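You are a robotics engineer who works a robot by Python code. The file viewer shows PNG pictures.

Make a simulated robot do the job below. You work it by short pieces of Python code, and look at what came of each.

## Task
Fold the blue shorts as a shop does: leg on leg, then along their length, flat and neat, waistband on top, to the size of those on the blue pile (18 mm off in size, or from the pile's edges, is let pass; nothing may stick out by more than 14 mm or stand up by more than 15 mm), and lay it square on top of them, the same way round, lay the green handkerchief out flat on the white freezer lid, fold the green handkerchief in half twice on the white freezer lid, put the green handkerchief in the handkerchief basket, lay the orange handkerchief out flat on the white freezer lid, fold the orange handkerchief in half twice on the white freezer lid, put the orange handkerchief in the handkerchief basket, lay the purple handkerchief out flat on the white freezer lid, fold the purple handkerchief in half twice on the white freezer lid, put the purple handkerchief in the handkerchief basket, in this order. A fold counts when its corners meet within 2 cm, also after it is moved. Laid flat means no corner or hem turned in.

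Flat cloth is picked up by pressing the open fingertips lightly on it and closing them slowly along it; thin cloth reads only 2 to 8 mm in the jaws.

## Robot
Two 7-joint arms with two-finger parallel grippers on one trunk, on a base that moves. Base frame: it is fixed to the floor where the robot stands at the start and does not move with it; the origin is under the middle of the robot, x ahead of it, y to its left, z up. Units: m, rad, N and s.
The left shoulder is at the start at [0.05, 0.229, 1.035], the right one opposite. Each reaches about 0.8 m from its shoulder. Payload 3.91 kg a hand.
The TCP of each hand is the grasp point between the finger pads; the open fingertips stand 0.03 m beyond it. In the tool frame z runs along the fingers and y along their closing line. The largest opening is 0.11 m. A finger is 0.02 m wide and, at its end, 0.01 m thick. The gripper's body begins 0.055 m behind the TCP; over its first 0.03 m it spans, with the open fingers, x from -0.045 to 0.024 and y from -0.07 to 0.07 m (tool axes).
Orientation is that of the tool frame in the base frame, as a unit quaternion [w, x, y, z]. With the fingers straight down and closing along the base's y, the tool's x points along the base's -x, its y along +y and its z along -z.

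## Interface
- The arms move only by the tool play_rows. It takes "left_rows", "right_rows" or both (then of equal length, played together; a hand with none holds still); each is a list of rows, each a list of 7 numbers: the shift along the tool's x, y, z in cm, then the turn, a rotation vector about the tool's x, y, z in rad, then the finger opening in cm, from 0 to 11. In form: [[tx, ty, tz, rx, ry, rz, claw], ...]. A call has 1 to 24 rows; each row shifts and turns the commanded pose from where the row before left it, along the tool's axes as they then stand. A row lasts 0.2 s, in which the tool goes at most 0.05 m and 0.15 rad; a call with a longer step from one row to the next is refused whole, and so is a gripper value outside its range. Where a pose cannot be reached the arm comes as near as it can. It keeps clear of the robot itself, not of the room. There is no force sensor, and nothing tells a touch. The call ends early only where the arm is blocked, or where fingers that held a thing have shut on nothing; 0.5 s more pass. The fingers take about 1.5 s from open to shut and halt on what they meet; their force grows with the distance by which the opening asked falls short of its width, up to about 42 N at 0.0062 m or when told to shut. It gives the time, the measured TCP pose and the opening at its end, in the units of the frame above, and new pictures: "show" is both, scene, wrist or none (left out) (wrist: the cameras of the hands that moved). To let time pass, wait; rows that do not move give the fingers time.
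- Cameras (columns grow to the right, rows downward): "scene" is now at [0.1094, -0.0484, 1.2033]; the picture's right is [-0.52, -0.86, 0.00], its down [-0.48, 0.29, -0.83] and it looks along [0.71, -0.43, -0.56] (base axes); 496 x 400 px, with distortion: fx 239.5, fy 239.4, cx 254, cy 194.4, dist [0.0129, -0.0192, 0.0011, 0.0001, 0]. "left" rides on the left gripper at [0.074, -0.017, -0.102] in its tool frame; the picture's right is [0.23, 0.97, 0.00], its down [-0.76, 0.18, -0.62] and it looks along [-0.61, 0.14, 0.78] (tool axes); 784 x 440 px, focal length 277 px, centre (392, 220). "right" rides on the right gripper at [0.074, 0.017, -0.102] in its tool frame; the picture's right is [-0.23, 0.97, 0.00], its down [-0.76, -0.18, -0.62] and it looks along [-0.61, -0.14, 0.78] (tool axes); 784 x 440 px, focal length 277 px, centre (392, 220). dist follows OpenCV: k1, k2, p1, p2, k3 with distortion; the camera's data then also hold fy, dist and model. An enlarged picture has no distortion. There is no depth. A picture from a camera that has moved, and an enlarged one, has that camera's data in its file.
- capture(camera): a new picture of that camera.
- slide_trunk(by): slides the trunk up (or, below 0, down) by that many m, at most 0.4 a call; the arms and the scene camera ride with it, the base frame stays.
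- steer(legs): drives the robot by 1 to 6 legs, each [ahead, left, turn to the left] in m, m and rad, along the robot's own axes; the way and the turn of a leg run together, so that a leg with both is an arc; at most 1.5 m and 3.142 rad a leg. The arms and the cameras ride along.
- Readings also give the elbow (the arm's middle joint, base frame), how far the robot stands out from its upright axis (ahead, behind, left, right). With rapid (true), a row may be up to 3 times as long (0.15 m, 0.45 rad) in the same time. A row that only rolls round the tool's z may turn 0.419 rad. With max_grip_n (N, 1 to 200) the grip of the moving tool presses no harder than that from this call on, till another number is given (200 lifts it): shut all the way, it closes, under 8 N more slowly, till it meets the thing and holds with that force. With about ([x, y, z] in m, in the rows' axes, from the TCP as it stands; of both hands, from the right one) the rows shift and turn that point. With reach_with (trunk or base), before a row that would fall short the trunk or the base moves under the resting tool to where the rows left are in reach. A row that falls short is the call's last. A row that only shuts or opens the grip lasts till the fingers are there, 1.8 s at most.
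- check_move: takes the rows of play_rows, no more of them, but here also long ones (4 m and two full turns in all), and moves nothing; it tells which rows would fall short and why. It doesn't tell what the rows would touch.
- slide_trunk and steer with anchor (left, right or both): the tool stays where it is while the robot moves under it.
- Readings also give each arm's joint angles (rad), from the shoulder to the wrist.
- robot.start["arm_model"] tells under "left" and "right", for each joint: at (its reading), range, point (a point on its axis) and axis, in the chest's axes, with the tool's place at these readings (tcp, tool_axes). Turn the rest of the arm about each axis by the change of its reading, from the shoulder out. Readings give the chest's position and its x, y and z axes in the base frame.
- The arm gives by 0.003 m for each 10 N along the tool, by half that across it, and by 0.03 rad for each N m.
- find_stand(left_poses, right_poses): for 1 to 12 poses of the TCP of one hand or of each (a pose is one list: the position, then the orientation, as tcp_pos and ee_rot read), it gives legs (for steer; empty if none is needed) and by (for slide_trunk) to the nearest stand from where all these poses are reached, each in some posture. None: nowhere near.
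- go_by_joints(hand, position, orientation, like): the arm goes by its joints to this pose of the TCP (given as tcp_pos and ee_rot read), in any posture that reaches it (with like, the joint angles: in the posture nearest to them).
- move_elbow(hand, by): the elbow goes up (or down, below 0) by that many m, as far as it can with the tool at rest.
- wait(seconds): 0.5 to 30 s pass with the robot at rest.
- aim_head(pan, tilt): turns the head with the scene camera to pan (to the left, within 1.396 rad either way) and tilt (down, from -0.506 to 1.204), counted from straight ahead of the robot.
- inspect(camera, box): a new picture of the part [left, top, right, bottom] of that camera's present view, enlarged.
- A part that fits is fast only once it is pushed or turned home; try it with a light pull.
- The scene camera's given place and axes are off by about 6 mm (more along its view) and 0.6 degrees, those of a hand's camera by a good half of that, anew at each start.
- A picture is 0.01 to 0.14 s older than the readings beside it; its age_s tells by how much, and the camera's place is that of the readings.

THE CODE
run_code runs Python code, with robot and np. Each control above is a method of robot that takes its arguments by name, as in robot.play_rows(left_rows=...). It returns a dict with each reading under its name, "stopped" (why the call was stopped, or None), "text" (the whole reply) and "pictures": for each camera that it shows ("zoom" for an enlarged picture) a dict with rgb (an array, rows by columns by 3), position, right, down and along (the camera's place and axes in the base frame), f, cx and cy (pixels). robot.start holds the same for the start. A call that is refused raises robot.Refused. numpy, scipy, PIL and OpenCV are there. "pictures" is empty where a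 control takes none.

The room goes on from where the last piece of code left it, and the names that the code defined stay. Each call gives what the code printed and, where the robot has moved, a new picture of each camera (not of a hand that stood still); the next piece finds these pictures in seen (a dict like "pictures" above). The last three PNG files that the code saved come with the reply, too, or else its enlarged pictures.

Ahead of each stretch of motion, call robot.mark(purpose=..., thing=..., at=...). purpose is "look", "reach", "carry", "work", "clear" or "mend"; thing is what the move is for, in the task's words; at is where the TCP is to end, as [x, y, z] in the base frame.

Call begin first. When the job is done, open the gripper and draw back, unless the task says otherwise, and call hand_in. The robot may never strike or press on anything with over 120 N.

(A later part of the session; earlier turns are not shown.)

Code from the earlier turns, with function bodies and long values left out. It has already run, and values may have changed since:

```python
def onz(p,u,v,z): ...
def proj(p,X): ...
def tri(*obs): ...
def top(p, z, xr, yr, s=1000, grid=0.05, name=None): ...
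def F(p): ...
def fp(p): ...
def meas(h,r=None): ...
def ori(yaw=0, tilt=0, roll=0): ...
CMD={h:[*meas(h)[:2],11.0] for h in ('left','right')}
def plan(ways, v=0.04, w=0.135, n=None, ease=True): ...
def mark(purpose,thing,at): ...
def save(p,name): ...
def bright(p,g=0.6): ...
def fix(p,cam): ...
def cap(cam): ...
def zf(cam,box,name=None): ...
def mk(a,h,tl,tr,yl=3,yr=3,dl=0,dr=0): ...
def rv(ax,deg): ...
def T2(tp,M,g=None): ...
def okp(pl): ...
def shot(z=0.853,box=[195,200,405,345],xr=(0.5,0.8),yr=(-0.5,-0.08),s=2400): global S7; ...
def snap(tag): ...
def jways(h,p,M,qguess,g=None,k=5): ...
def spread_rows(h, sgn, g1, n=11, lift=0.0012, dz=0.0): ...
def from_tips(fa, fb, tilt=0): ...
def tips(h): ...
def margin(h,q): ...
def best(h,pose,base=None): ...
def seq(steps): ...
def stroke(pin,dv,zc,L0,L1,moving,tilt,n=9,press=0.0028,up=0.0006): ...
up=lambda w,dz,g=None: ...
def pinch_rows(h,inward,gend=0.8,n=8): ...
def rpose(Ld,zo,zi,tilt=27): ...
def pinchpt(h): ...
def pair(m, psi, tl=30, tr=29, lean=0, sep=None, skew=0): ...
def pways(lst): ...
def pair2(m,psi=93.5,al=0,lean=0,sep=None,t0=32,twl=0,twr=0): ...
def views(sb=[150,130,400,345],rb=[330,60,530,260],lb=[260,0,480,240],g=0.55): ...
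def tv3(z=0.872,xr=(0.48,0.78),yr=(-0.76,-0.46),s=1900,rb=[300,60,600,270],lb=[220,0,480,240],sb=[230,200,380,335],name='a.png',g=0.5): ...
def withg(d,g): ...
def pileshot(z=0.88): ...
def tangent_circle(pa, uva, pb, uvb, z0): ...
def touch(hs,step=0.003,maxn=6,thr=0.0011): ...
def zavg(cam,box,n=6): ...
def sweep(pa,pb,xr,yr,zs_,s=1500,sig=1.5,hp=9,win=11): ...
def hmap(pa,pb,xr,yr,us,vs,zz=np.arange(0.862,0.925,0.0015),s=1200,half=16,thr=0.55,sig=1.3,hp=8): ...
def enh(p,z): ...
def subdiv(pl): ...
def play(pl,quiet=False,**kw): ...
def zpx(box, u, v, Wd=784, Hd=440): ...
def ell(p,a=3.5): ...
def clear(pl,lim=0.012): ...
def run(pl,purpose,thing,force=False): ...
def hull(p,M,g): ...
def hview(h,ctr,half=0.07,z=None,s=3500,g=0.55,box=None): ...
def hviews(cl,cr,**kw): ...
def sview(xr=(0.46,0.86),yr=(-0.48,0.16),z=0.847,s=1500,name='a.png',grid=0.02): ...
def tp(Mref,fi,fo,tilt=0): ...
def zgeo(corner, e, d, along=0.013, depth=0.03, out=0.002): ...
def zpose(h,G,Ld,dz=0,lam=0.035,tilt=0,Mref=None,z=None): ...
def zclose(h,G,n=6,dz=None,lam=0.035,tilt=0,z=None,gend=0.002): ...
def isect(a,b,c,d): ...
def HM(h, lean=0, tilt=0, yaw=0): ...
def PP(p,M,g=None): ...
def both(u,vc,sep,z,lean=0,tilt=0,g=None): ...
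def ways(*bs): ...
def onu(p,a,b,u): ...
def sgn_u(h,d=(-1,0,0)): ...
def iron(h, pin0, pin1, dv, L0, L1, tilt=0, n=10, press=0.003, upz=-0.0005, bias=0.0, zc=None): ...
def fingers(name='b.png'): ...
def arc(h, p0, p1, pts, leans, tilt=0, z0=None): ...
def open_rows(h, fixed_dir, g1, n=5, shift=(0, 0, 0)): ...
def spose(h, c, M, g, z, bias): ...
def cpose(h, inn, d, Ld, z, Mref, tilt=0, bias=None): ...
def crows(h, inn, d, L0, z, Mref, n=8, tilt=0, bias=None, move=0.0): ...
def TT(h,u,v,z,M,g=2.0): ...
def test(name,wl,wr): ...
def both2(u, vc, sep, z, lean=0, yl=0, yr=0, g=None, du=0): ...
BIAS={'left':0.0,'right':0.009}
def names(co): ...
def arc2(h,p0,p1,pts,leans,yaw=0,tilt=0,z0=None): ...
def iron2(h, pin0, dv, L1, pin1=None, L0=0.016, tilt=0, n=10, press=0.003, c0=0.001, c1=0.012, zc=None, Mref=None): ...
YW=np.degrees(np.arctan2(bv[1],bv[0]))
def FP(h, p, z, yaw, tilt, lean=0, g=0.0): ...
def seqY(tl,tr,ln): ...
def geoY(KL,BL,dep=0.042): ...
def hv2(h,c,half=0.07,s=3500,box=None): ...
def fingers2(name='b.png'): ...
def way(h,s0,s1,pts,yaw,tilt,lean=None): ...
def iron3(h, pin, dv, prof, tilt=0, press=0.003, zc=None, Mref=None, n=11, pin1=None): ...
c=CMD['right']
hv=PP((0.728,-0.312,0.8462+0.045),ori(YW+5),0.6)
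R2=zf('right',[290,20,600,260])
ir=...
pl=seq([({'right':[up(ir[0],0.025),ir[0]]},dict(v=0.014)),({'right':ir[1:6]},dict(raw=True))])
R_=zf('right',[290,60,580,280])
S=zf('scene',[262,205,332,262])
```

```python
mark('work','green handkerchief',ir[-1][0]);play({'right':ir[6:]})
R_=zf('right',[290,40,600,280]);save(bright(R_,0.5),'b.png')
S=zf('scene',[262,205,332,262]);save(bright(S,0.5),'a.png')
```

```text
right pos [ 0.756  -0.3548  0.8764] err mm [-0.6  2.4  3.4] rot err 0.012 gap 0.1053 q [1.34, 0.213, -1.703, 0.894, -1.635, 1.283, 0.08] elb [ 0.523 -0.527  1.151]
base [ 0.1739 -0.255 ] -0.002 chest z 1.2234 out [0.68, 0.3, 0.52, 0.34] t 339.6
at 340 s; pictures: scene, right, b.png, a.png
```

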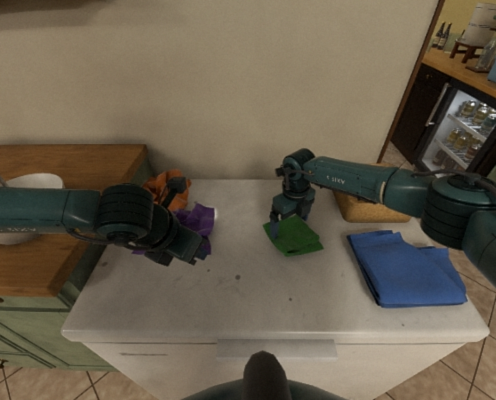

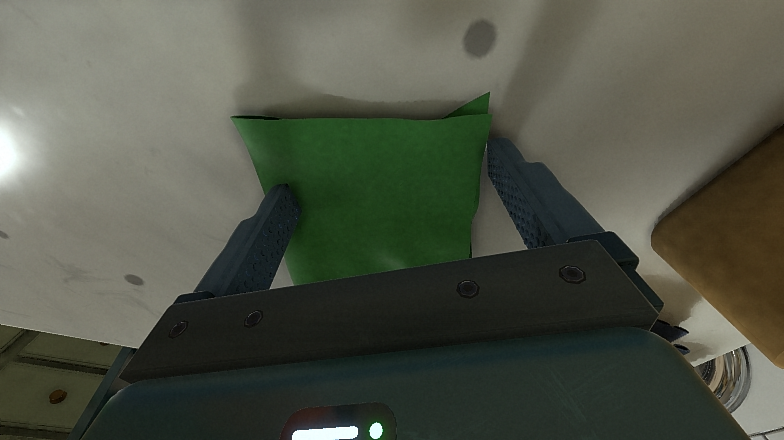

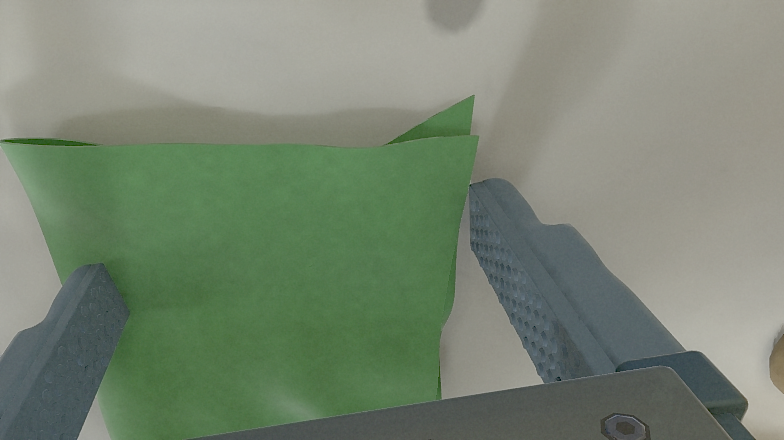

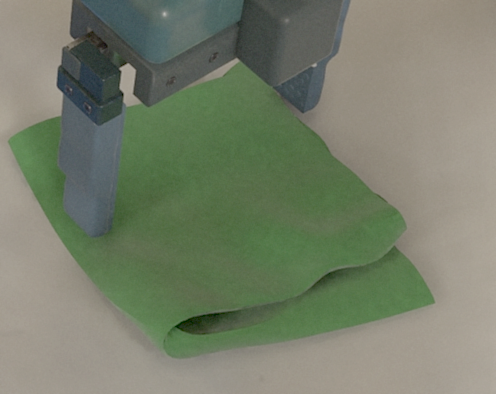

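```python
c=CMD['right']
hv=PP((0.69,-0.36,0.8462+0.05),ori(YW+5),3.0)
pl=plan({'right':[up(c,0.025,10.0),hv]},n=7)
run(pl,'work','green handkerchief')
R_=zf('right',[230,0,560,260]);save(bright(R_,0.5),'b.png')
S=zf('scene',[262,205,332,262]);save(bright(S,0.5),'a.png')
top(bright(R_,0.5),0.849,(0.64,0.82),(-0.46,-0.26),s=3600,grid=0.02,name='c.png');
```

```text
ok 7 {'hands': 0.132}
right pos [ 0.6896 -0.3587  0.9261] err mm [-0.4  1.3 -0.1] rot err 0.004 gap 0.0296 q [1.433, 0.429, -1.707, 1.401, -1.669, 1.361, 0.59] elb [ 0.5117 -0.5916  1.1809]
base [ 0.1739 -0.255 ] -0.002 chest z 1.2232 out [0.61, 0.3, 0.52, 0.41] t 341.5
at 341 s; pictures: scene, right, b.png, a.png, c.png
```

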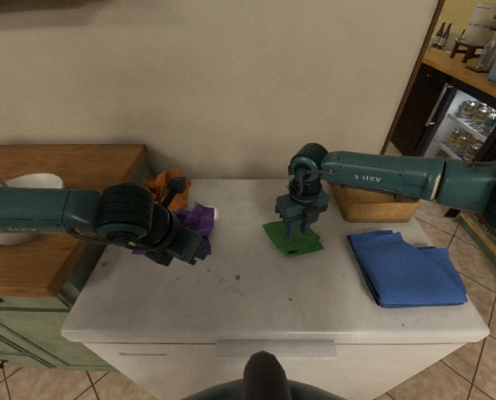

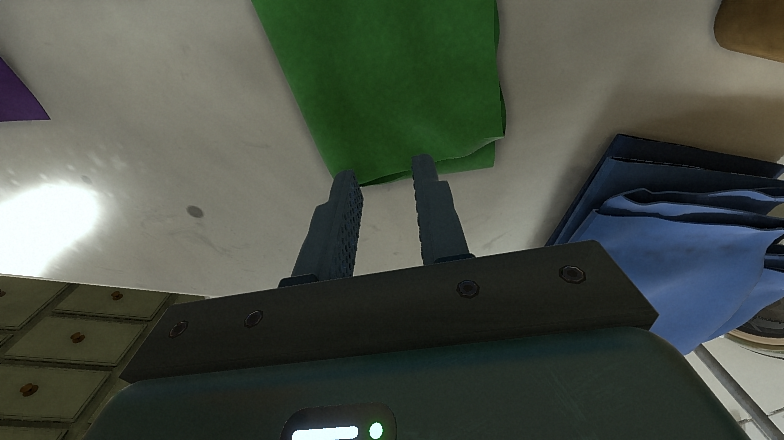

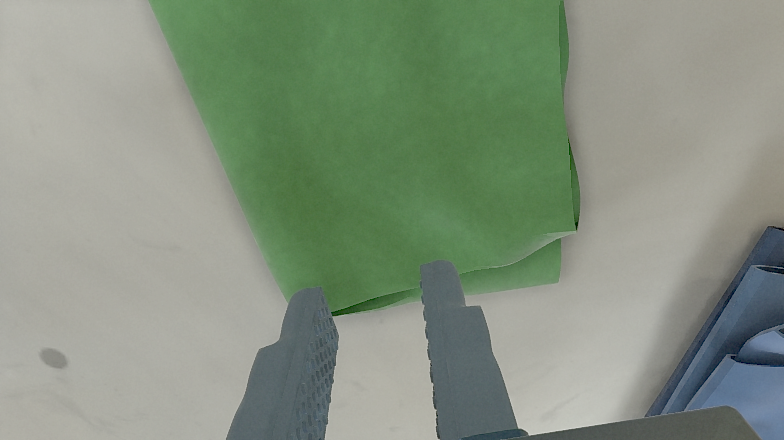

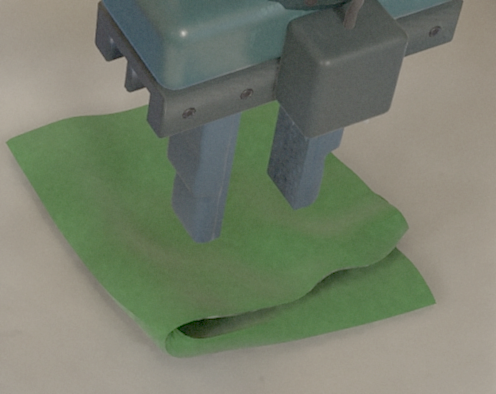

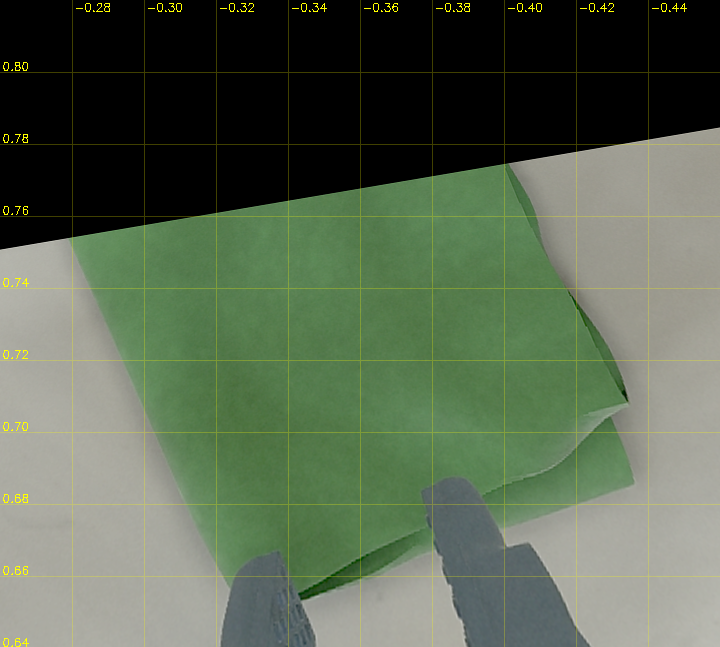

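```python
ir=iron3('right',(0.757,-0.386),(-0.82,-0.57),[(0.02,0.001),(0.05,0.0016),(0.07,0.0012),(0.086,0.0006)],zc=0.8460,n=8,Mref=ori(-50),press=0.0035)
pl=seq([({'right':[up(ir[0],0.035),ir[0]]},dict(v=0.02)),({'right':ir[1:]},dict(raw=True))])
hv=PP((0.735,-0.36,0.8462+0.05),ori(20,12),9.6)
pl=seq([(pl,dict(raw=True)),({'right':[up(ir[-1],0.03),hv]},dict(v=0.025))])
run(pl,'work','green handkerchief');robot.wait(seconds=0.6)
R_=zf('right',[230,0,560,260]);save(bright(R_,0.5),'b.png')
S=zf('scene',[262,205,332,262]);save(bright(S,0.5),'a.png')
top(bright(R_,0.5),0.849,(0.63,0.82),(-0.46,-0.26),s=3600,grid=0.02,name='c.png');
```

```text
ok 33 {'hands': 0.14}
right pos [ 0.729  -0.3616  0.9255] err mm [-0.2  0.6 -0. ] rot err 0.005 gap 0.096 q [1.457, 0.463, -1.756, 1.407, -1.766, 1.152, 0.646] elb [ 0.5077 -0.6011  1.186 ]
base [ 0.1739 -0.255 ] -0.002 chest z 1.2223 out [0.63, 0.3, 0.52, 0.42] t 349.0
at 350 s; pictures: scene, right, b.png, a.png, c.png
```

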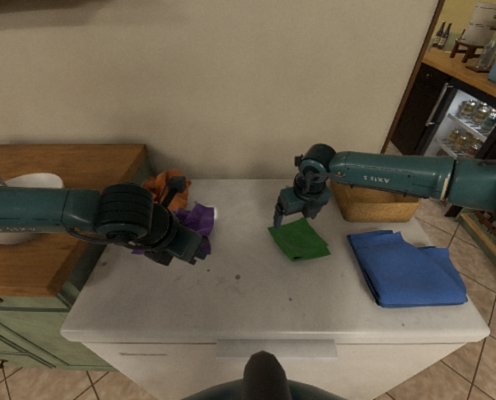

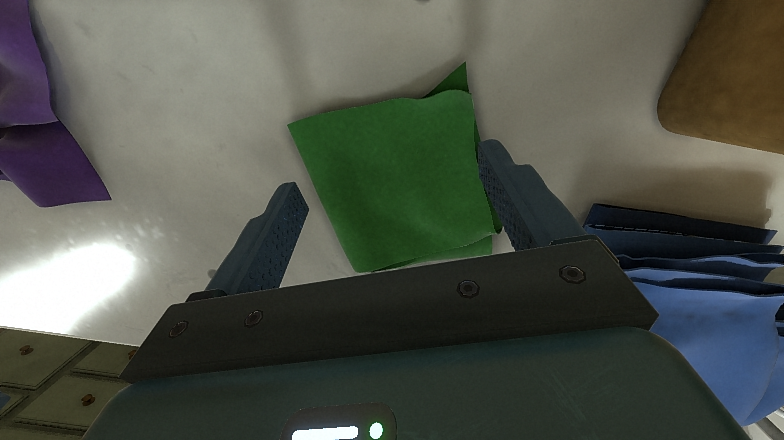

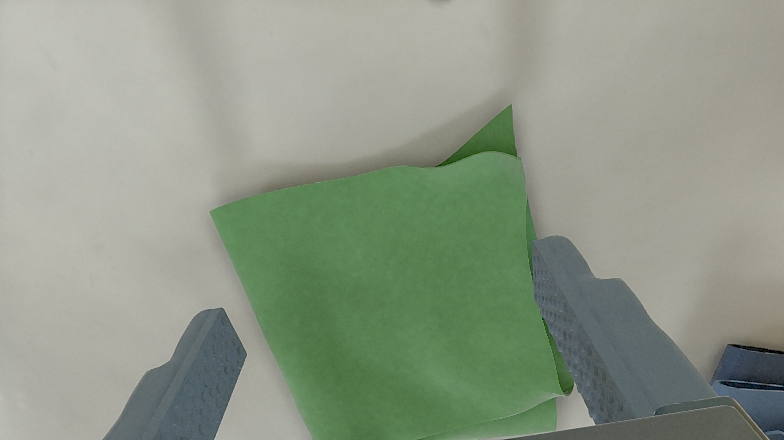

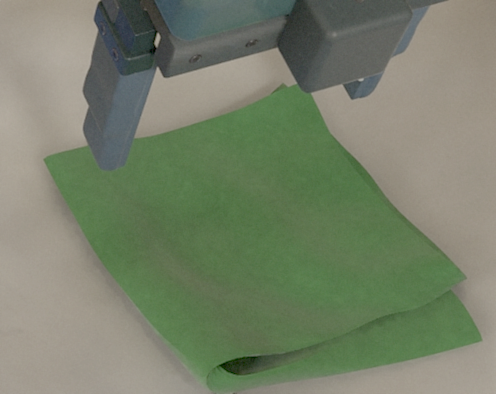

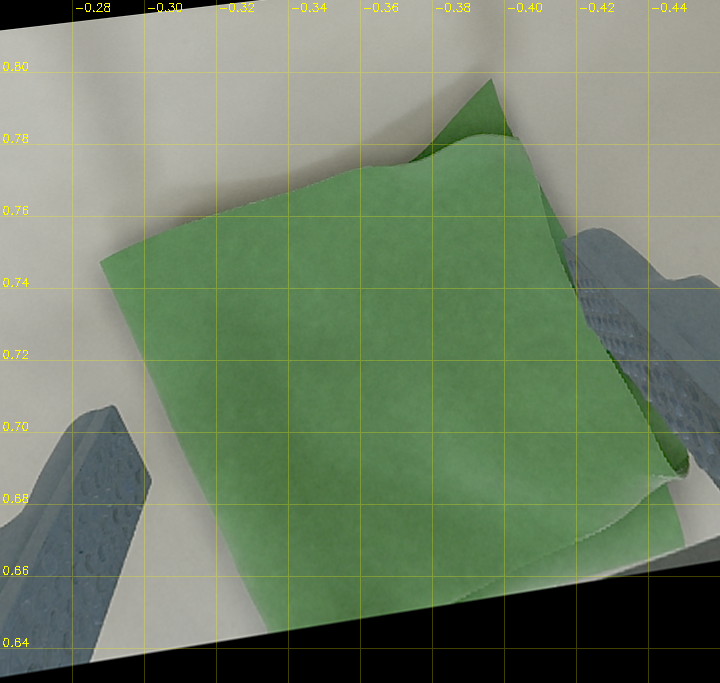

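```python
R_=zf('right',[410,50,510,130]);save(bright(R_,0.42),'b.png')
S=zf('scene',[285,208,325,240]);save(bright(S,0.42),'a.png')
R2=zf('right',[430,170,530,270]);save(bright(R2,0.42),'c.png');print(R_['position'],S['position'])
```

```text
[ 0.7843 -0.3636  1.0404] [ 0.2933 -0.251   1.3792]
at 350 s; pictures: b.png, a.png, c.png
```

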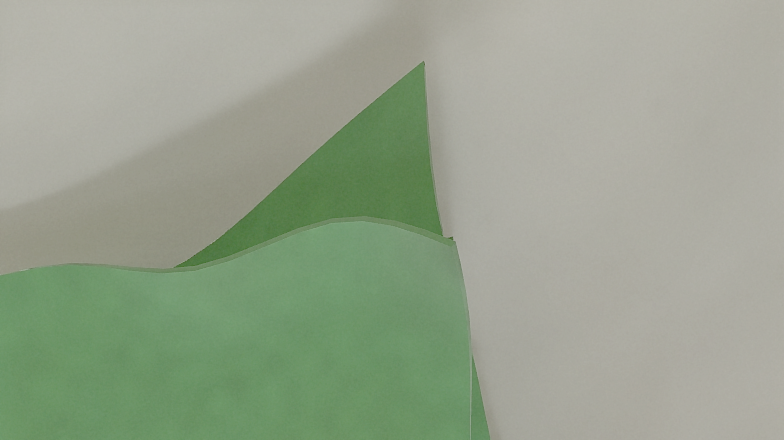

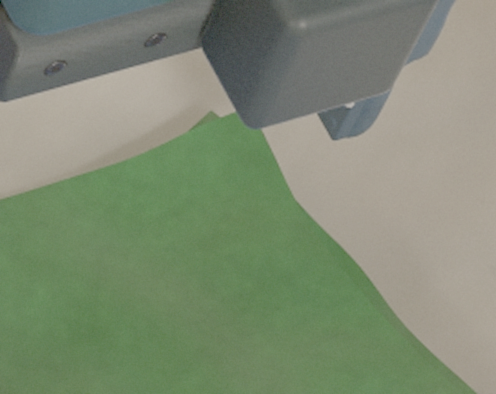

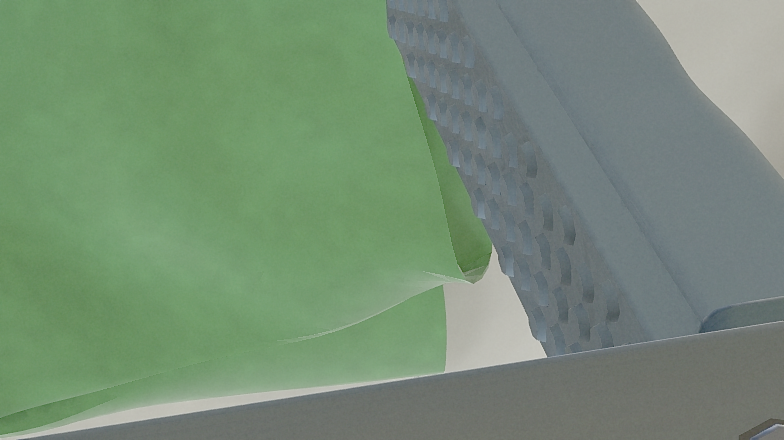

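```python
S0=zf('scene',[262,205,342,270]);save(bright(S0,0.45),'a.png')
print('BR',tri((S,213,111),(R_,424,62)),onz(R_,424,62,0.846))
print('BL',onz(R_,455,241,0.856))
Rf=cap('right')
print('KR',onz(R2,445,373,0.847),'KL',onz(R2,472,282,0.858))
Lf=zf('left',[500,0,700,110]);save(bright(Lf,0.5),'b.png')
```

```text
BR (array([ 0.7984, -0.3991,  0.8441]), [0.0016, 0.0016]) [ 0.7985 -0.3971  0.846 ]
BL [ 0.7816 -0.4028  0.856 ]
KR [ 0.6666 -0.4516  0.847 ] KL [ 0.6918 -0.4458  0.858 ]
at 350 s; pictures: a.png, b.png
```

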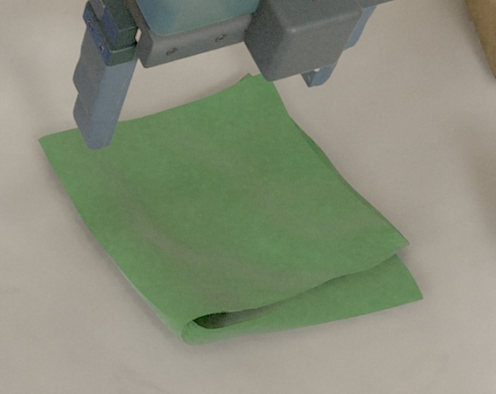

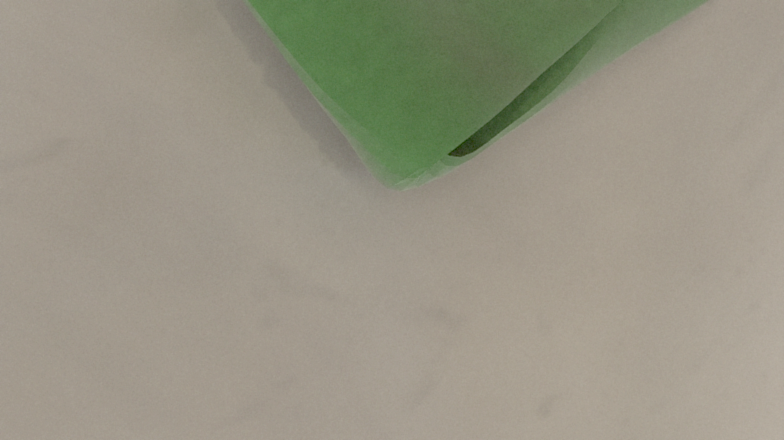

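```python
print('KR',tri((S0,423,298),(R2,445,373)))
print('KL',tri((S0,409,243),(R2,478,280)))
R3=zf('right',[240,40,540,290]);save(bright(R3,0.45),'b.png')
R4=zf('right',[455,78,485,108]);save(bright(R4,0.35),'c.png')
```

```text
KR (array([ 0.6643, -0.4544,  0.8435]), [0.0011, 0.0011])
KL (array([ 0.6882, -0.452 ,  0.8504]), [0.0017, 0.0017])
at 350 s; pictures: b.png, c.png
```

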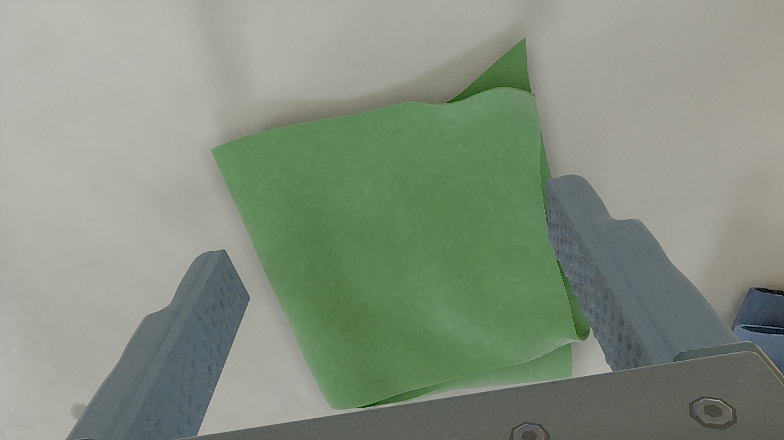

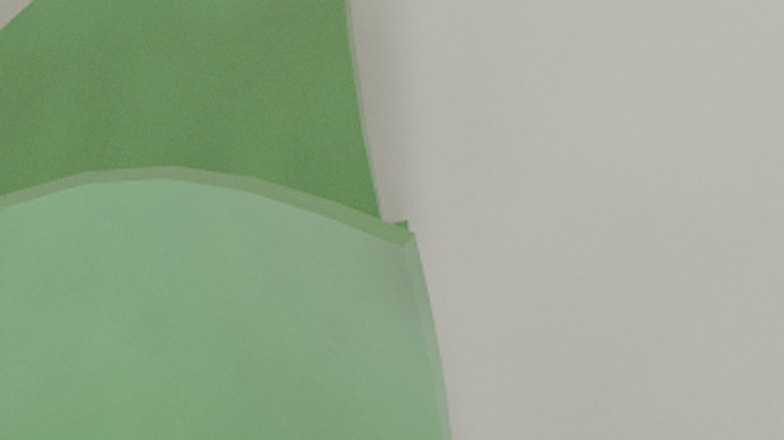

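```python
hv=PP((0.835,-0.40,0.8462+0.022),ori(5,4),9.0)
pl=plan({'right':[PP((0.80,-0.385,0.89),ori(12,8),9.4),hv]},v=0.025)
run(pl,'look','green handkerchief')
R_=zf('right',[230,90,530,290]);save(bright(R_,0.45),'b.png');print(R_['position'],proj(fix(fp(cap0:=seen['right']),'right'),[[0.79,-0.4,0.85]]) if False else '')
```

```text
right hand would fall short: row 5 (row 5: the arm is stretched; short by 0.004 m and 0.017 rad; the last pose is in reach with the trunk moved by -0. 5 {'hands': 0.171}
NOT RUN
[ 0.7843 -0.3636  1.0404]
at 350 s; pictures: scene, b.png
```

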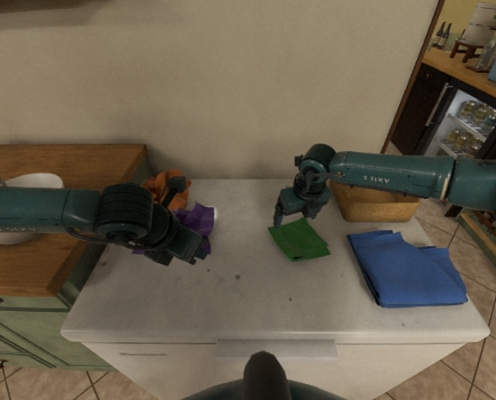

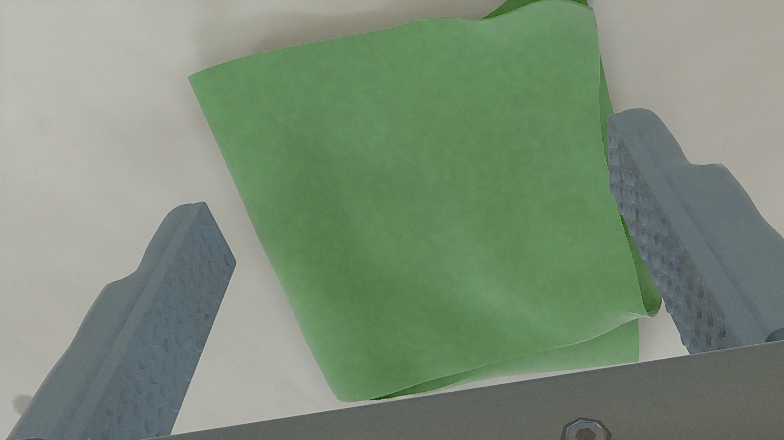

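```python
hv=PP((0.823,-0.425,0.8462+0.020),ori(-12,4),8.0)
pl=plan({'right':[PP((0.79,-0.40,0.89),ori(4,8),9.0),hv]},v=0.025)
run(pl,'look','green handkerchief')
p_=cap('right');uv=proj(p_,[[0.785,-0.40,0.85]]);print(uv,p_['position'])
R_=zf('right',[uv[0,0]-110,uv[0,1]-60,uv[0,0]+110,uv[0,1]+70]);save(bright(R_,0.42),'b.png')
R2=zf('right',[uv[0,0]-60,uv[0,1]-35,uv[0,0]+60,uv[0,1]+35]);save(bright(R2,0.38),'c.png')
S0=zf('scene',[262,205,342,270]);save(bright(S0,0.45),'a.png')
```

```text
ok 5 {'hands': 0.173}
right pos [ 0.8215 -0.425   0.8972] err mm [ 0.5 -0.5  1.1] rot err 0.003 gap 0.08 q [1.368, 0.133, -1.677, 0.475, -1.585, 1.274, 0.564] elb [ 0.5279 -0.5021  1.158 ]
base [ 0.1739 -0.255 ] -0.002 chest z 1.2223 out [0.74, 0.3, 0.52, 0.31] t 351.6
[[378.4863 227.6536]] [ 0.8828 -0.4582  1.0036]
at 352 s; pictures: scene, right, b.png, c.png, a.png
```

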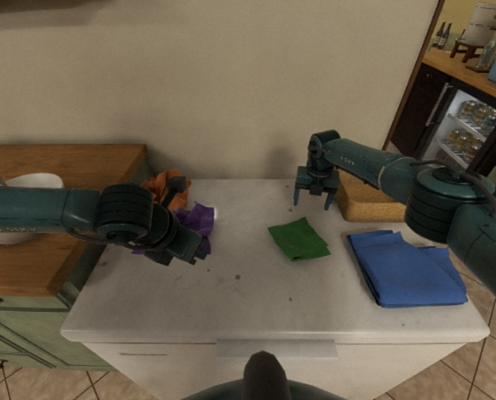

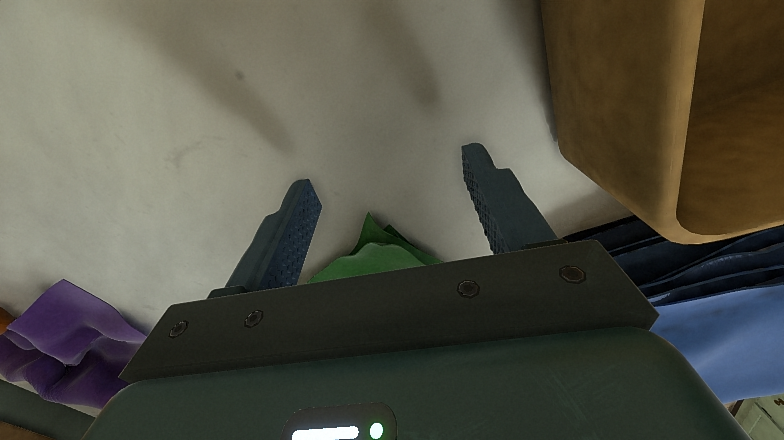

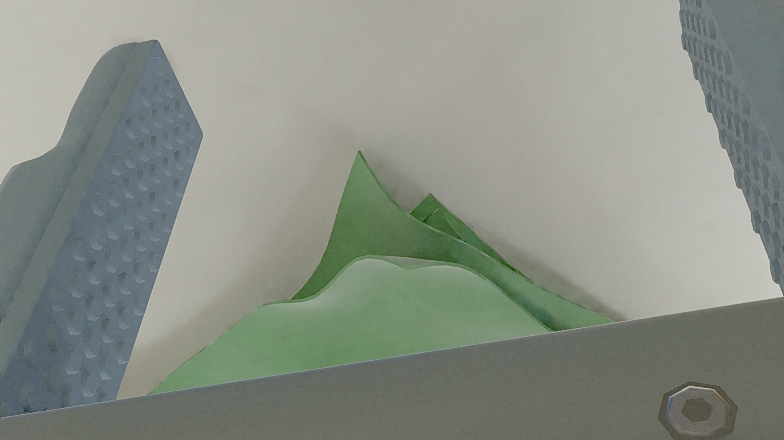

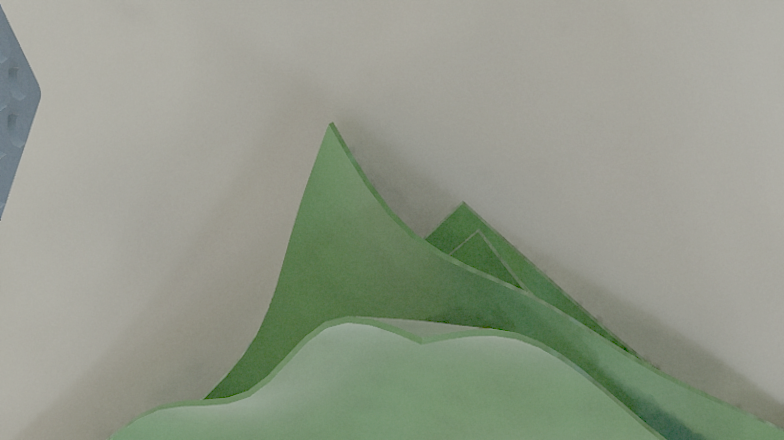

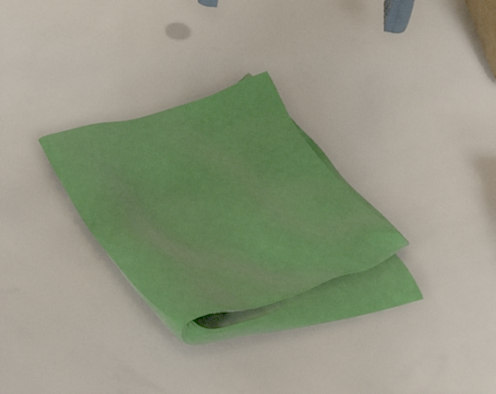

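```python
print('TL',onz(R2,332,123,0.847),'BR',onz(R2,464,203,0.846),'TR',onz(R2,479,231,0.847),'BL',onz(R2,422,343,0.86))
def two(h,fa,fb,z,Mref,tilt=0,bias=None):
    fa,fb=np.array(fa,float),np.array(fb,float);return cpose(h,fa,fa-fb,np.linalg.norm(fa-fb),z,Mref,tilt,bias)
Mr=ori(-64)
a0,a1=np.array([0.758,-0.402]),np.array([0.779,-0.396]);b0,b1=np.array([0.7035,-0.4285]),np.array([0.686,-0.437])
rows=[two('right',a0*(1-s)+a1*s,b0*(1-s)+b1*s,0.8458+0.003,Mr) for s in np.linspace(0,1,5)]
pr=two('right',a1,b1,0.8458-0.006,Mr)
pl=seq([({'right':[up(CMD['right'],0.015,7.0),up(rows[0],0.035),rows[0]]},dict(v=0.022)),({'right':rows[1:]+[pr,pr]},dict(raw=True)),({'right':[(pr[0]+np.array([0.004,-0.012,0.036]),pr[1],11.0)]},dict(n=4))])
run(pl,'work','green handkerchief')
R_=zf('right',[230,40,560,280]);save(bright(R_,0.42),'b.png')
S0=zf('scene',[262,205,342,270]);save(bright(S0,0.45),'a.png')
top(bright(R_,0.5),0.848,(0.63,0.82),(-0.48,-0.28),s=3600,grid=0.02,name='c.png');
```

```text
TL [ 0.7979 -0.3987  0.847 ] BR [ 0.7819 -0.4068  0.846 ] TR [ 0.7783 -0.407   0.847 ] BL [ 0.776  -0.3993  0.86  ]
ok 20 {'hands': 0.212}
right pos [ 0.736  -0.4285  0.9068] err mm [-0.2  0.1  1. ] rot err 0.005 gap 0.1099 q [1.4, 0.48, -1.698, 1.189, -1.641, 1.318, 1.88] elb [ 0.5039 -0.6057  1.171 ]
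base [ 0.1739 -0.255 ] -0.002 chest z 1.2223 out [0.63, 0.3, 0.52, 0.42] t 356.1
at 356 s; pictures: scene, right, b.png, a.png, c.png
```

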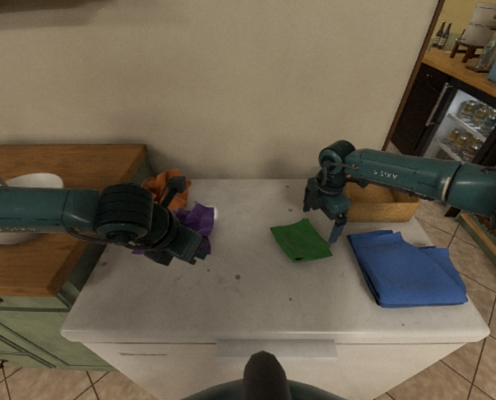

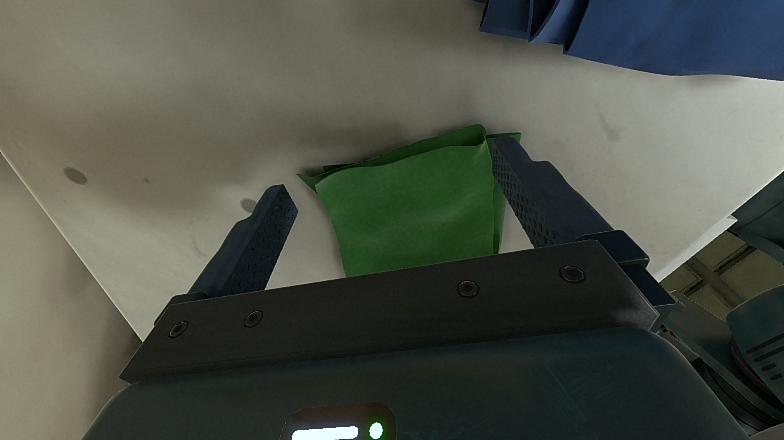

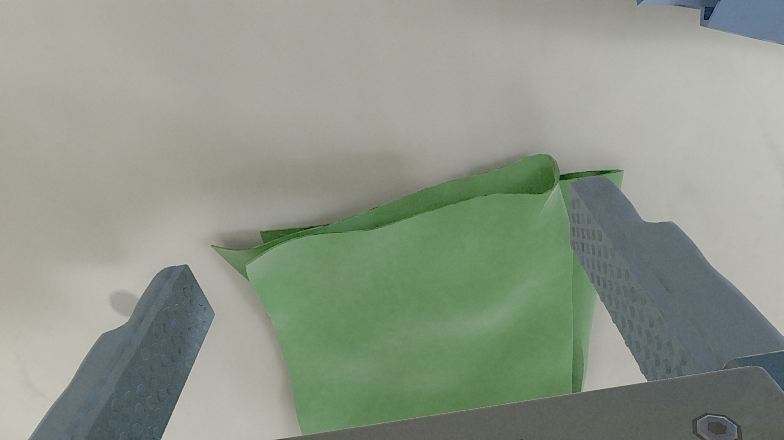

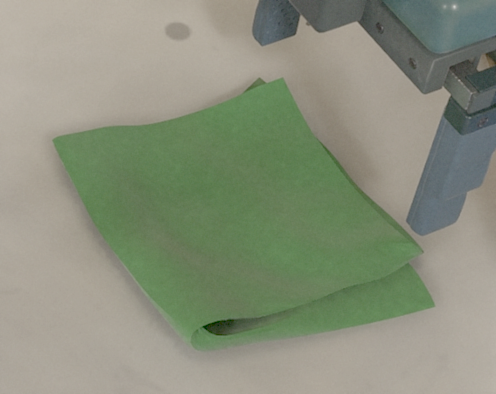

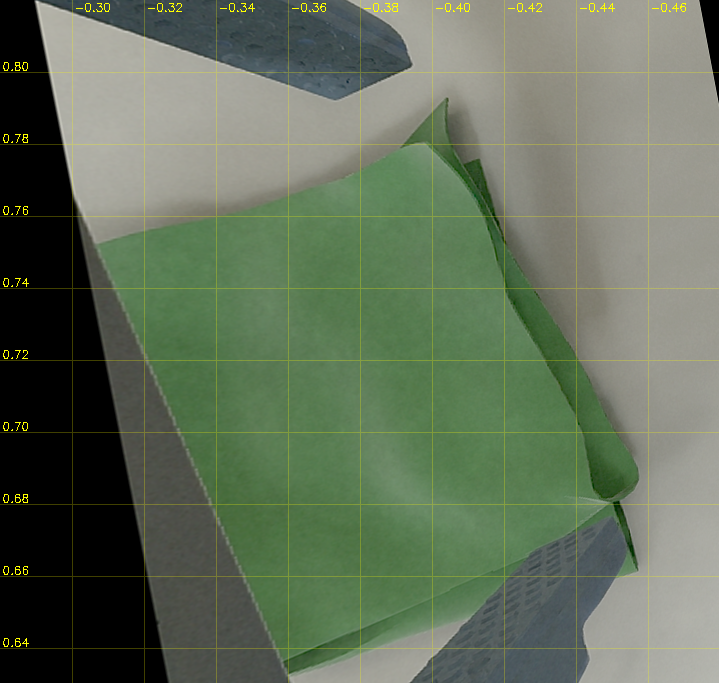

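```python
b2=np.array([0.93,0.368]);a2=np.array([0.368,-0.93])
cR=np.array([0.793,-0.404])+b2*0.003-a2*0.003;cLf=np.array([0.6615,-0.457])-b2*0.0035+a2*0.000
for yl,tl,yr,tr in [(-68,15,20,0),(-68,15,-68,0),(-55,20,20,0),(-68,12,0,0)]:
    Pl=PP((*cLf,0.8537+0.009*np.sin(np.radians(tl))-0.003),ori(yl,tl),0.0);Pr=PP((*cR,0.8455-0.003),ori(yr,tr),0.0)
    sh=lambda P,d:(P[0]+np.array([*d,0]),P[1],P[2])
    pl=seq([({'left':[up(Pl,0.07),Pl],'right':[up(Pr,0.04),Pr]},dict(v=0.035)),({'left':[sh(Pl,b2*0.012)],'right':[sh(Pr,-b2*0.010)]},dict(n=3))])
    print(yl,tl,yr,okp(pl),clear(pl))
```

```text
-68 15 20 left hand would fall short: row 7, 8 (row 7: the arm would meet the other arm; short by 0.006 m and 0.017 rad; the last pose is in reach with the trun {'hands': -0.002}
-68 15 -68 left hand would fall short: row 7, 8 (row 7: the arm would meet the other arm; short by 0.024 m and 0.052 rad; the last pose is in reach with the trun {'hands': -0.001}
-55 20 20 left hand would fall short: row 8, 9 (row 8: the arm would meet the other arm; short by 0.02 m and 0.035 rad; another posture of the arm reaches the l {'hands': 0.006}
-68 12 0 left hand would fall short: row 7, 8 (row 7: the arm would meet the other arm; short by 0.029 m and 0.07 rad; no clear posture reaches the last pose f {'hands': 0.002}
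at 356 s; pictures: scene
```

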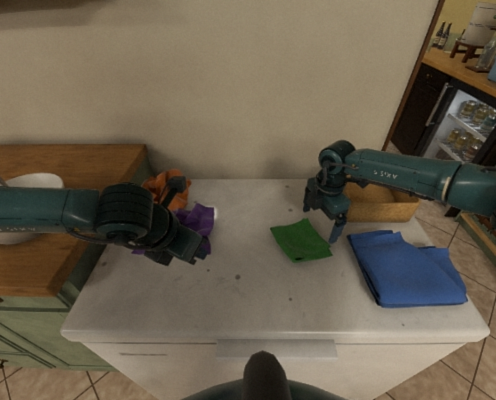

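```python
pin=np.array([0.687,-0.378]);f0=np.array([0.7925,-0.4015]);dd=(pin-f0)/np.linalg.norm(pin-f0)
mv=np.array([-0.985,-0.17])
rows=[two('right',pin,f0+mv*0.016*s,0.8456-0.004,ori(-100)) for s in np.linspace(0,1,5)]
pin2=np.array([0.752,-0.392]);k0=np.array([0.6615,-0.450])
nxt=two('right',pin2,k0,0.8456+0.03,ori(-60))
pl=seq([({'right':[up(rows[0],0.025),rows[0]]},dict(v=0.02)),({'right':rows[1:]},dict(raw=True)),({'right':[up(rows[-1],0.025),nxt]},dict(v=0.02))])
run(pl,'work','green handkerchief')
R_=zf('right',[230,40,560,280]);save(bright(R_,0.42),'b.png')
S0=zf('scene',[262,205,342,270]);save(bright(S0,0.45),'a.png')
top(bright(R_,0.5),0.848,(0.63,0.82),(-0.48,-0.28),s=3600,grid=0.02,name='c.png');
```

```text
ok 19 {'hands': 0.191}
right pos [ 0.7061 -0.4207  0.9062] err mm [-0.4  0.4  0.6] rot err 0.005 gap 0.0974 q [1.415, 0.543, -1.728, 1.365, -1.662, 1.302, 1.845] elb [ 0.4962 -0.6234  1.1751]
base [ 0.1739 -0.255 ] -0.002 chest z 1.2208 out [0.59, 0.3, 0.52, 0.44] t 360.4
at 360 s; pictures: scene, right, b.png, a.png, c.png
```

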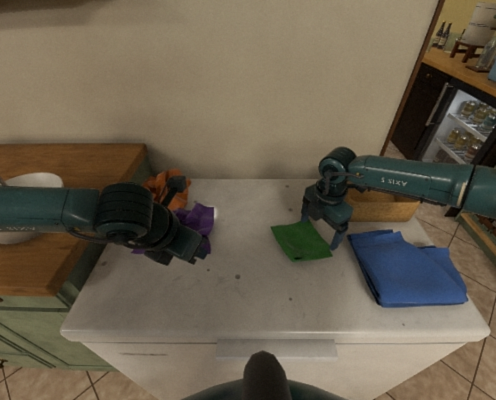

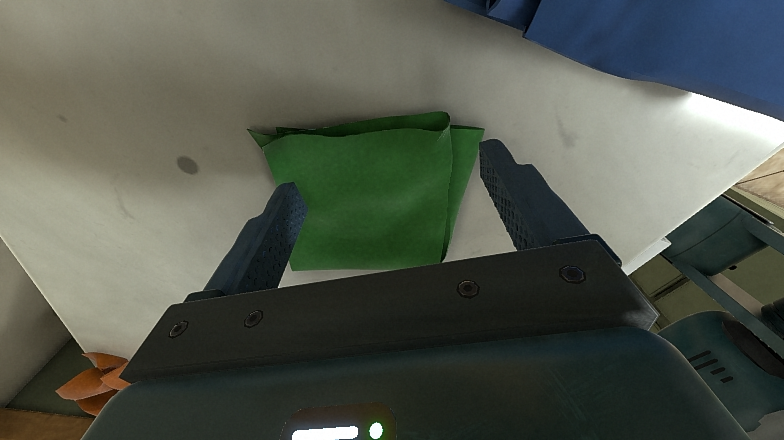

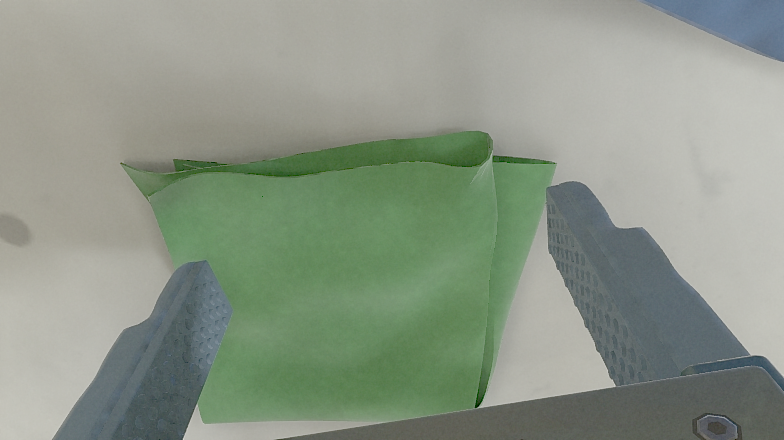

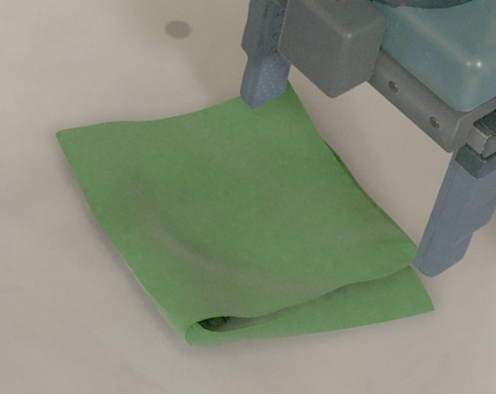

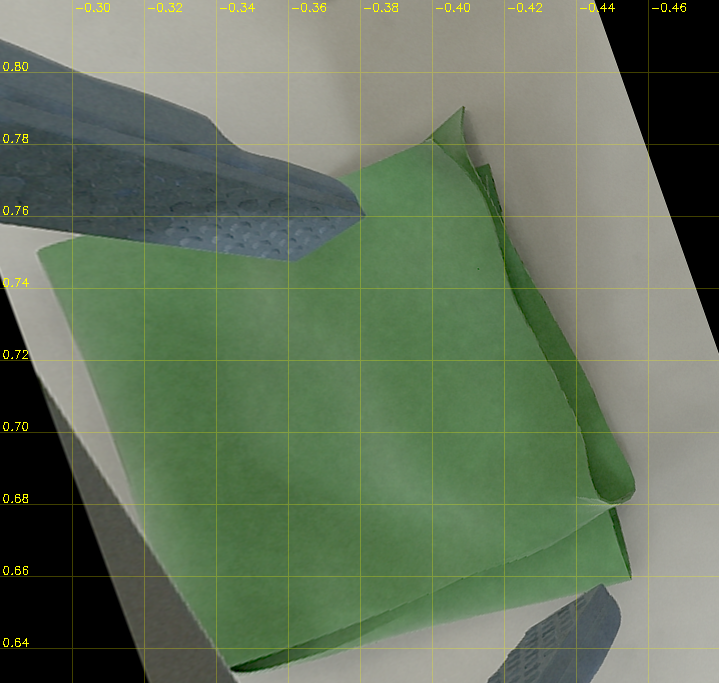

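```python
d=np.array([0.91,0.41]);d/=np.linalg.norm(d);cr0=np.array([0.674,-0.4365]);pinp=cr0+d*0.037
Mr=CMD['right'][1]
def zk(Ld,dz_in,dz_out): 
    sg=1 if Mr[:2,1]@(-d)>0 else -1
    return tp(Mr,(*pinp,0.8457+dz_in),(*(pinp-d*Ld),0.8457+dz_out-sg*BIAS['right']*Ld),0)
Ls=np.linspace(0.046,0.012,8)
rows=[zk(L,-0.002 if L>0.026 else 0.001,(-0.002+0.0028) if L>0.026 else 0.0025) for L in Ls];rows[-1]=(rows[-1][0],rows[-1][1],0.0)
pl=seq([({'right':[up(rows[0],0.02),rows[0]]},dict(v=0.012,n=6)),({'right':rows[1:5]},dict(raw=True))])
run(pl,'work','green handkerchief')
R_=zf('right',[230,60,520,260]);save(bright(R_,0.42),'b.png')
S0=zf('scene',[262,205,342,270]);save(bright(S0,0.45),'a.png')
```

```text
ok 10 {'hands': 0.209}
right pos [ 0.699  -0.4251  0.878 ] err mm [0.7 0.5 3.2] rot err 0.001 gap 0.0174 q [1.372, 0.48, -1.759, 1.244, -1.618, 1.339, 1.932] elb [ 0.5019 -0.6066  1.1629]
base [ 0.1739 -0.255 ] -0.002 chest z 1.2227 out [0.6, 0.3, 0.52, 0.42] t 363.1
at 363 s; pictures: scene, right, b.png, a.png
```

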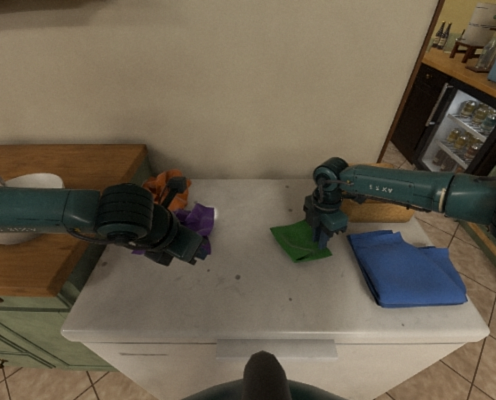

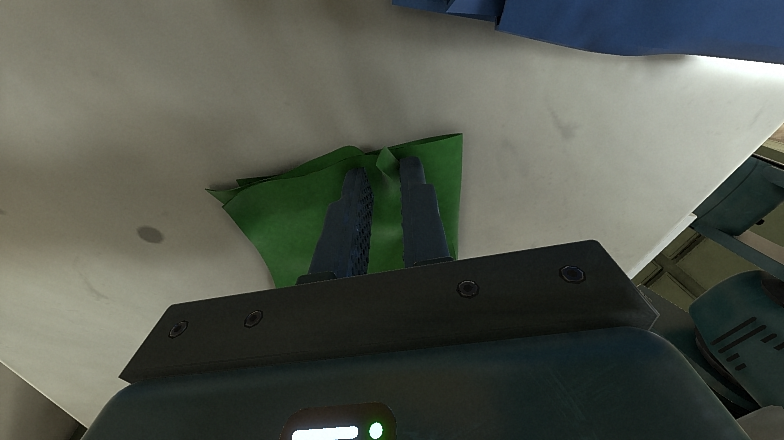

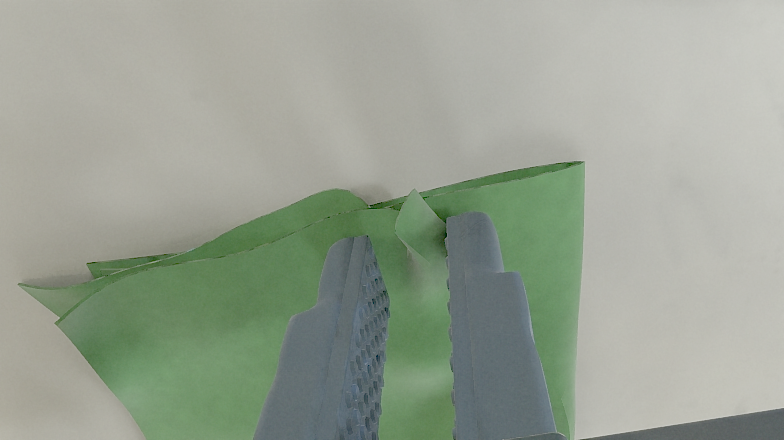

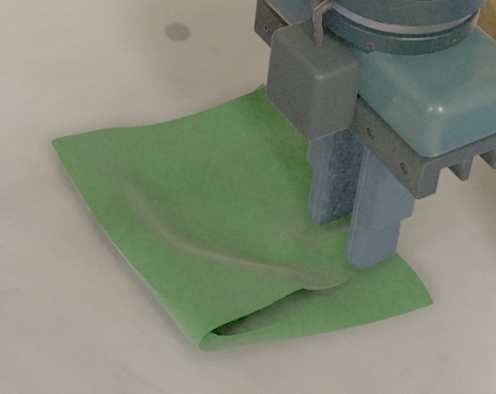

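```python
mark('work','green handkerchief',rows[-1][0]);play({'right':rows[5:]})
if meas('right')[2]>0.001:
    c=CMD['right'];run(plan({'right':[(c[0]+np.array([*(-d*0.004),0.026]),c[1],0.0)]},n=3),'work','green handkerchief')
R_=zf('right',[190,60,520,280]);save(bright(R_,0.42),'b.png')
S0=zf('scene',[262,205,342,270]);save(bright(S0,0.45),'a.png')
top(bright(R_,0.5),0.848,(0.63,0.82),(-0.48,-0.28),s=3600,grid=0.02,name='c.png');
```

```text
right pos [ 0.7056 -0.4226  0.8784] err mm [ 0.2 -0.2  1.2] rot err 0.005 gap 0.002 q [1.37, 0.447, -1.756, 1.189, -1.604, 1.36, 1.908] elb [ 0.5059 -0.5965  1.162 ]
base [ 0.1739 -0.255 ] -0.002 chest z 1.2227 out [0.6, 0.3, 0.52, 0.41] t 364.3
ok 3 {'hands': 0.208}
right pos [ 0.7021 -0.4235  0.9046] err mm [0.3 0.5 1.4] rot err 0.007 gap 0.002 q [1.415, 0.48, -1.74, 1.257, -1.59, 1.401, 1.934] elb [ 0.5043 -0.6068  1.1748]
base [ 0.1739 -0.255 ] -0.002 chest z 1.2227 out [0.6, 0.3, 0.52, 0.42] t 365.4
at 365 s; pictures: scene, right, b.png, a.png, c.png
```

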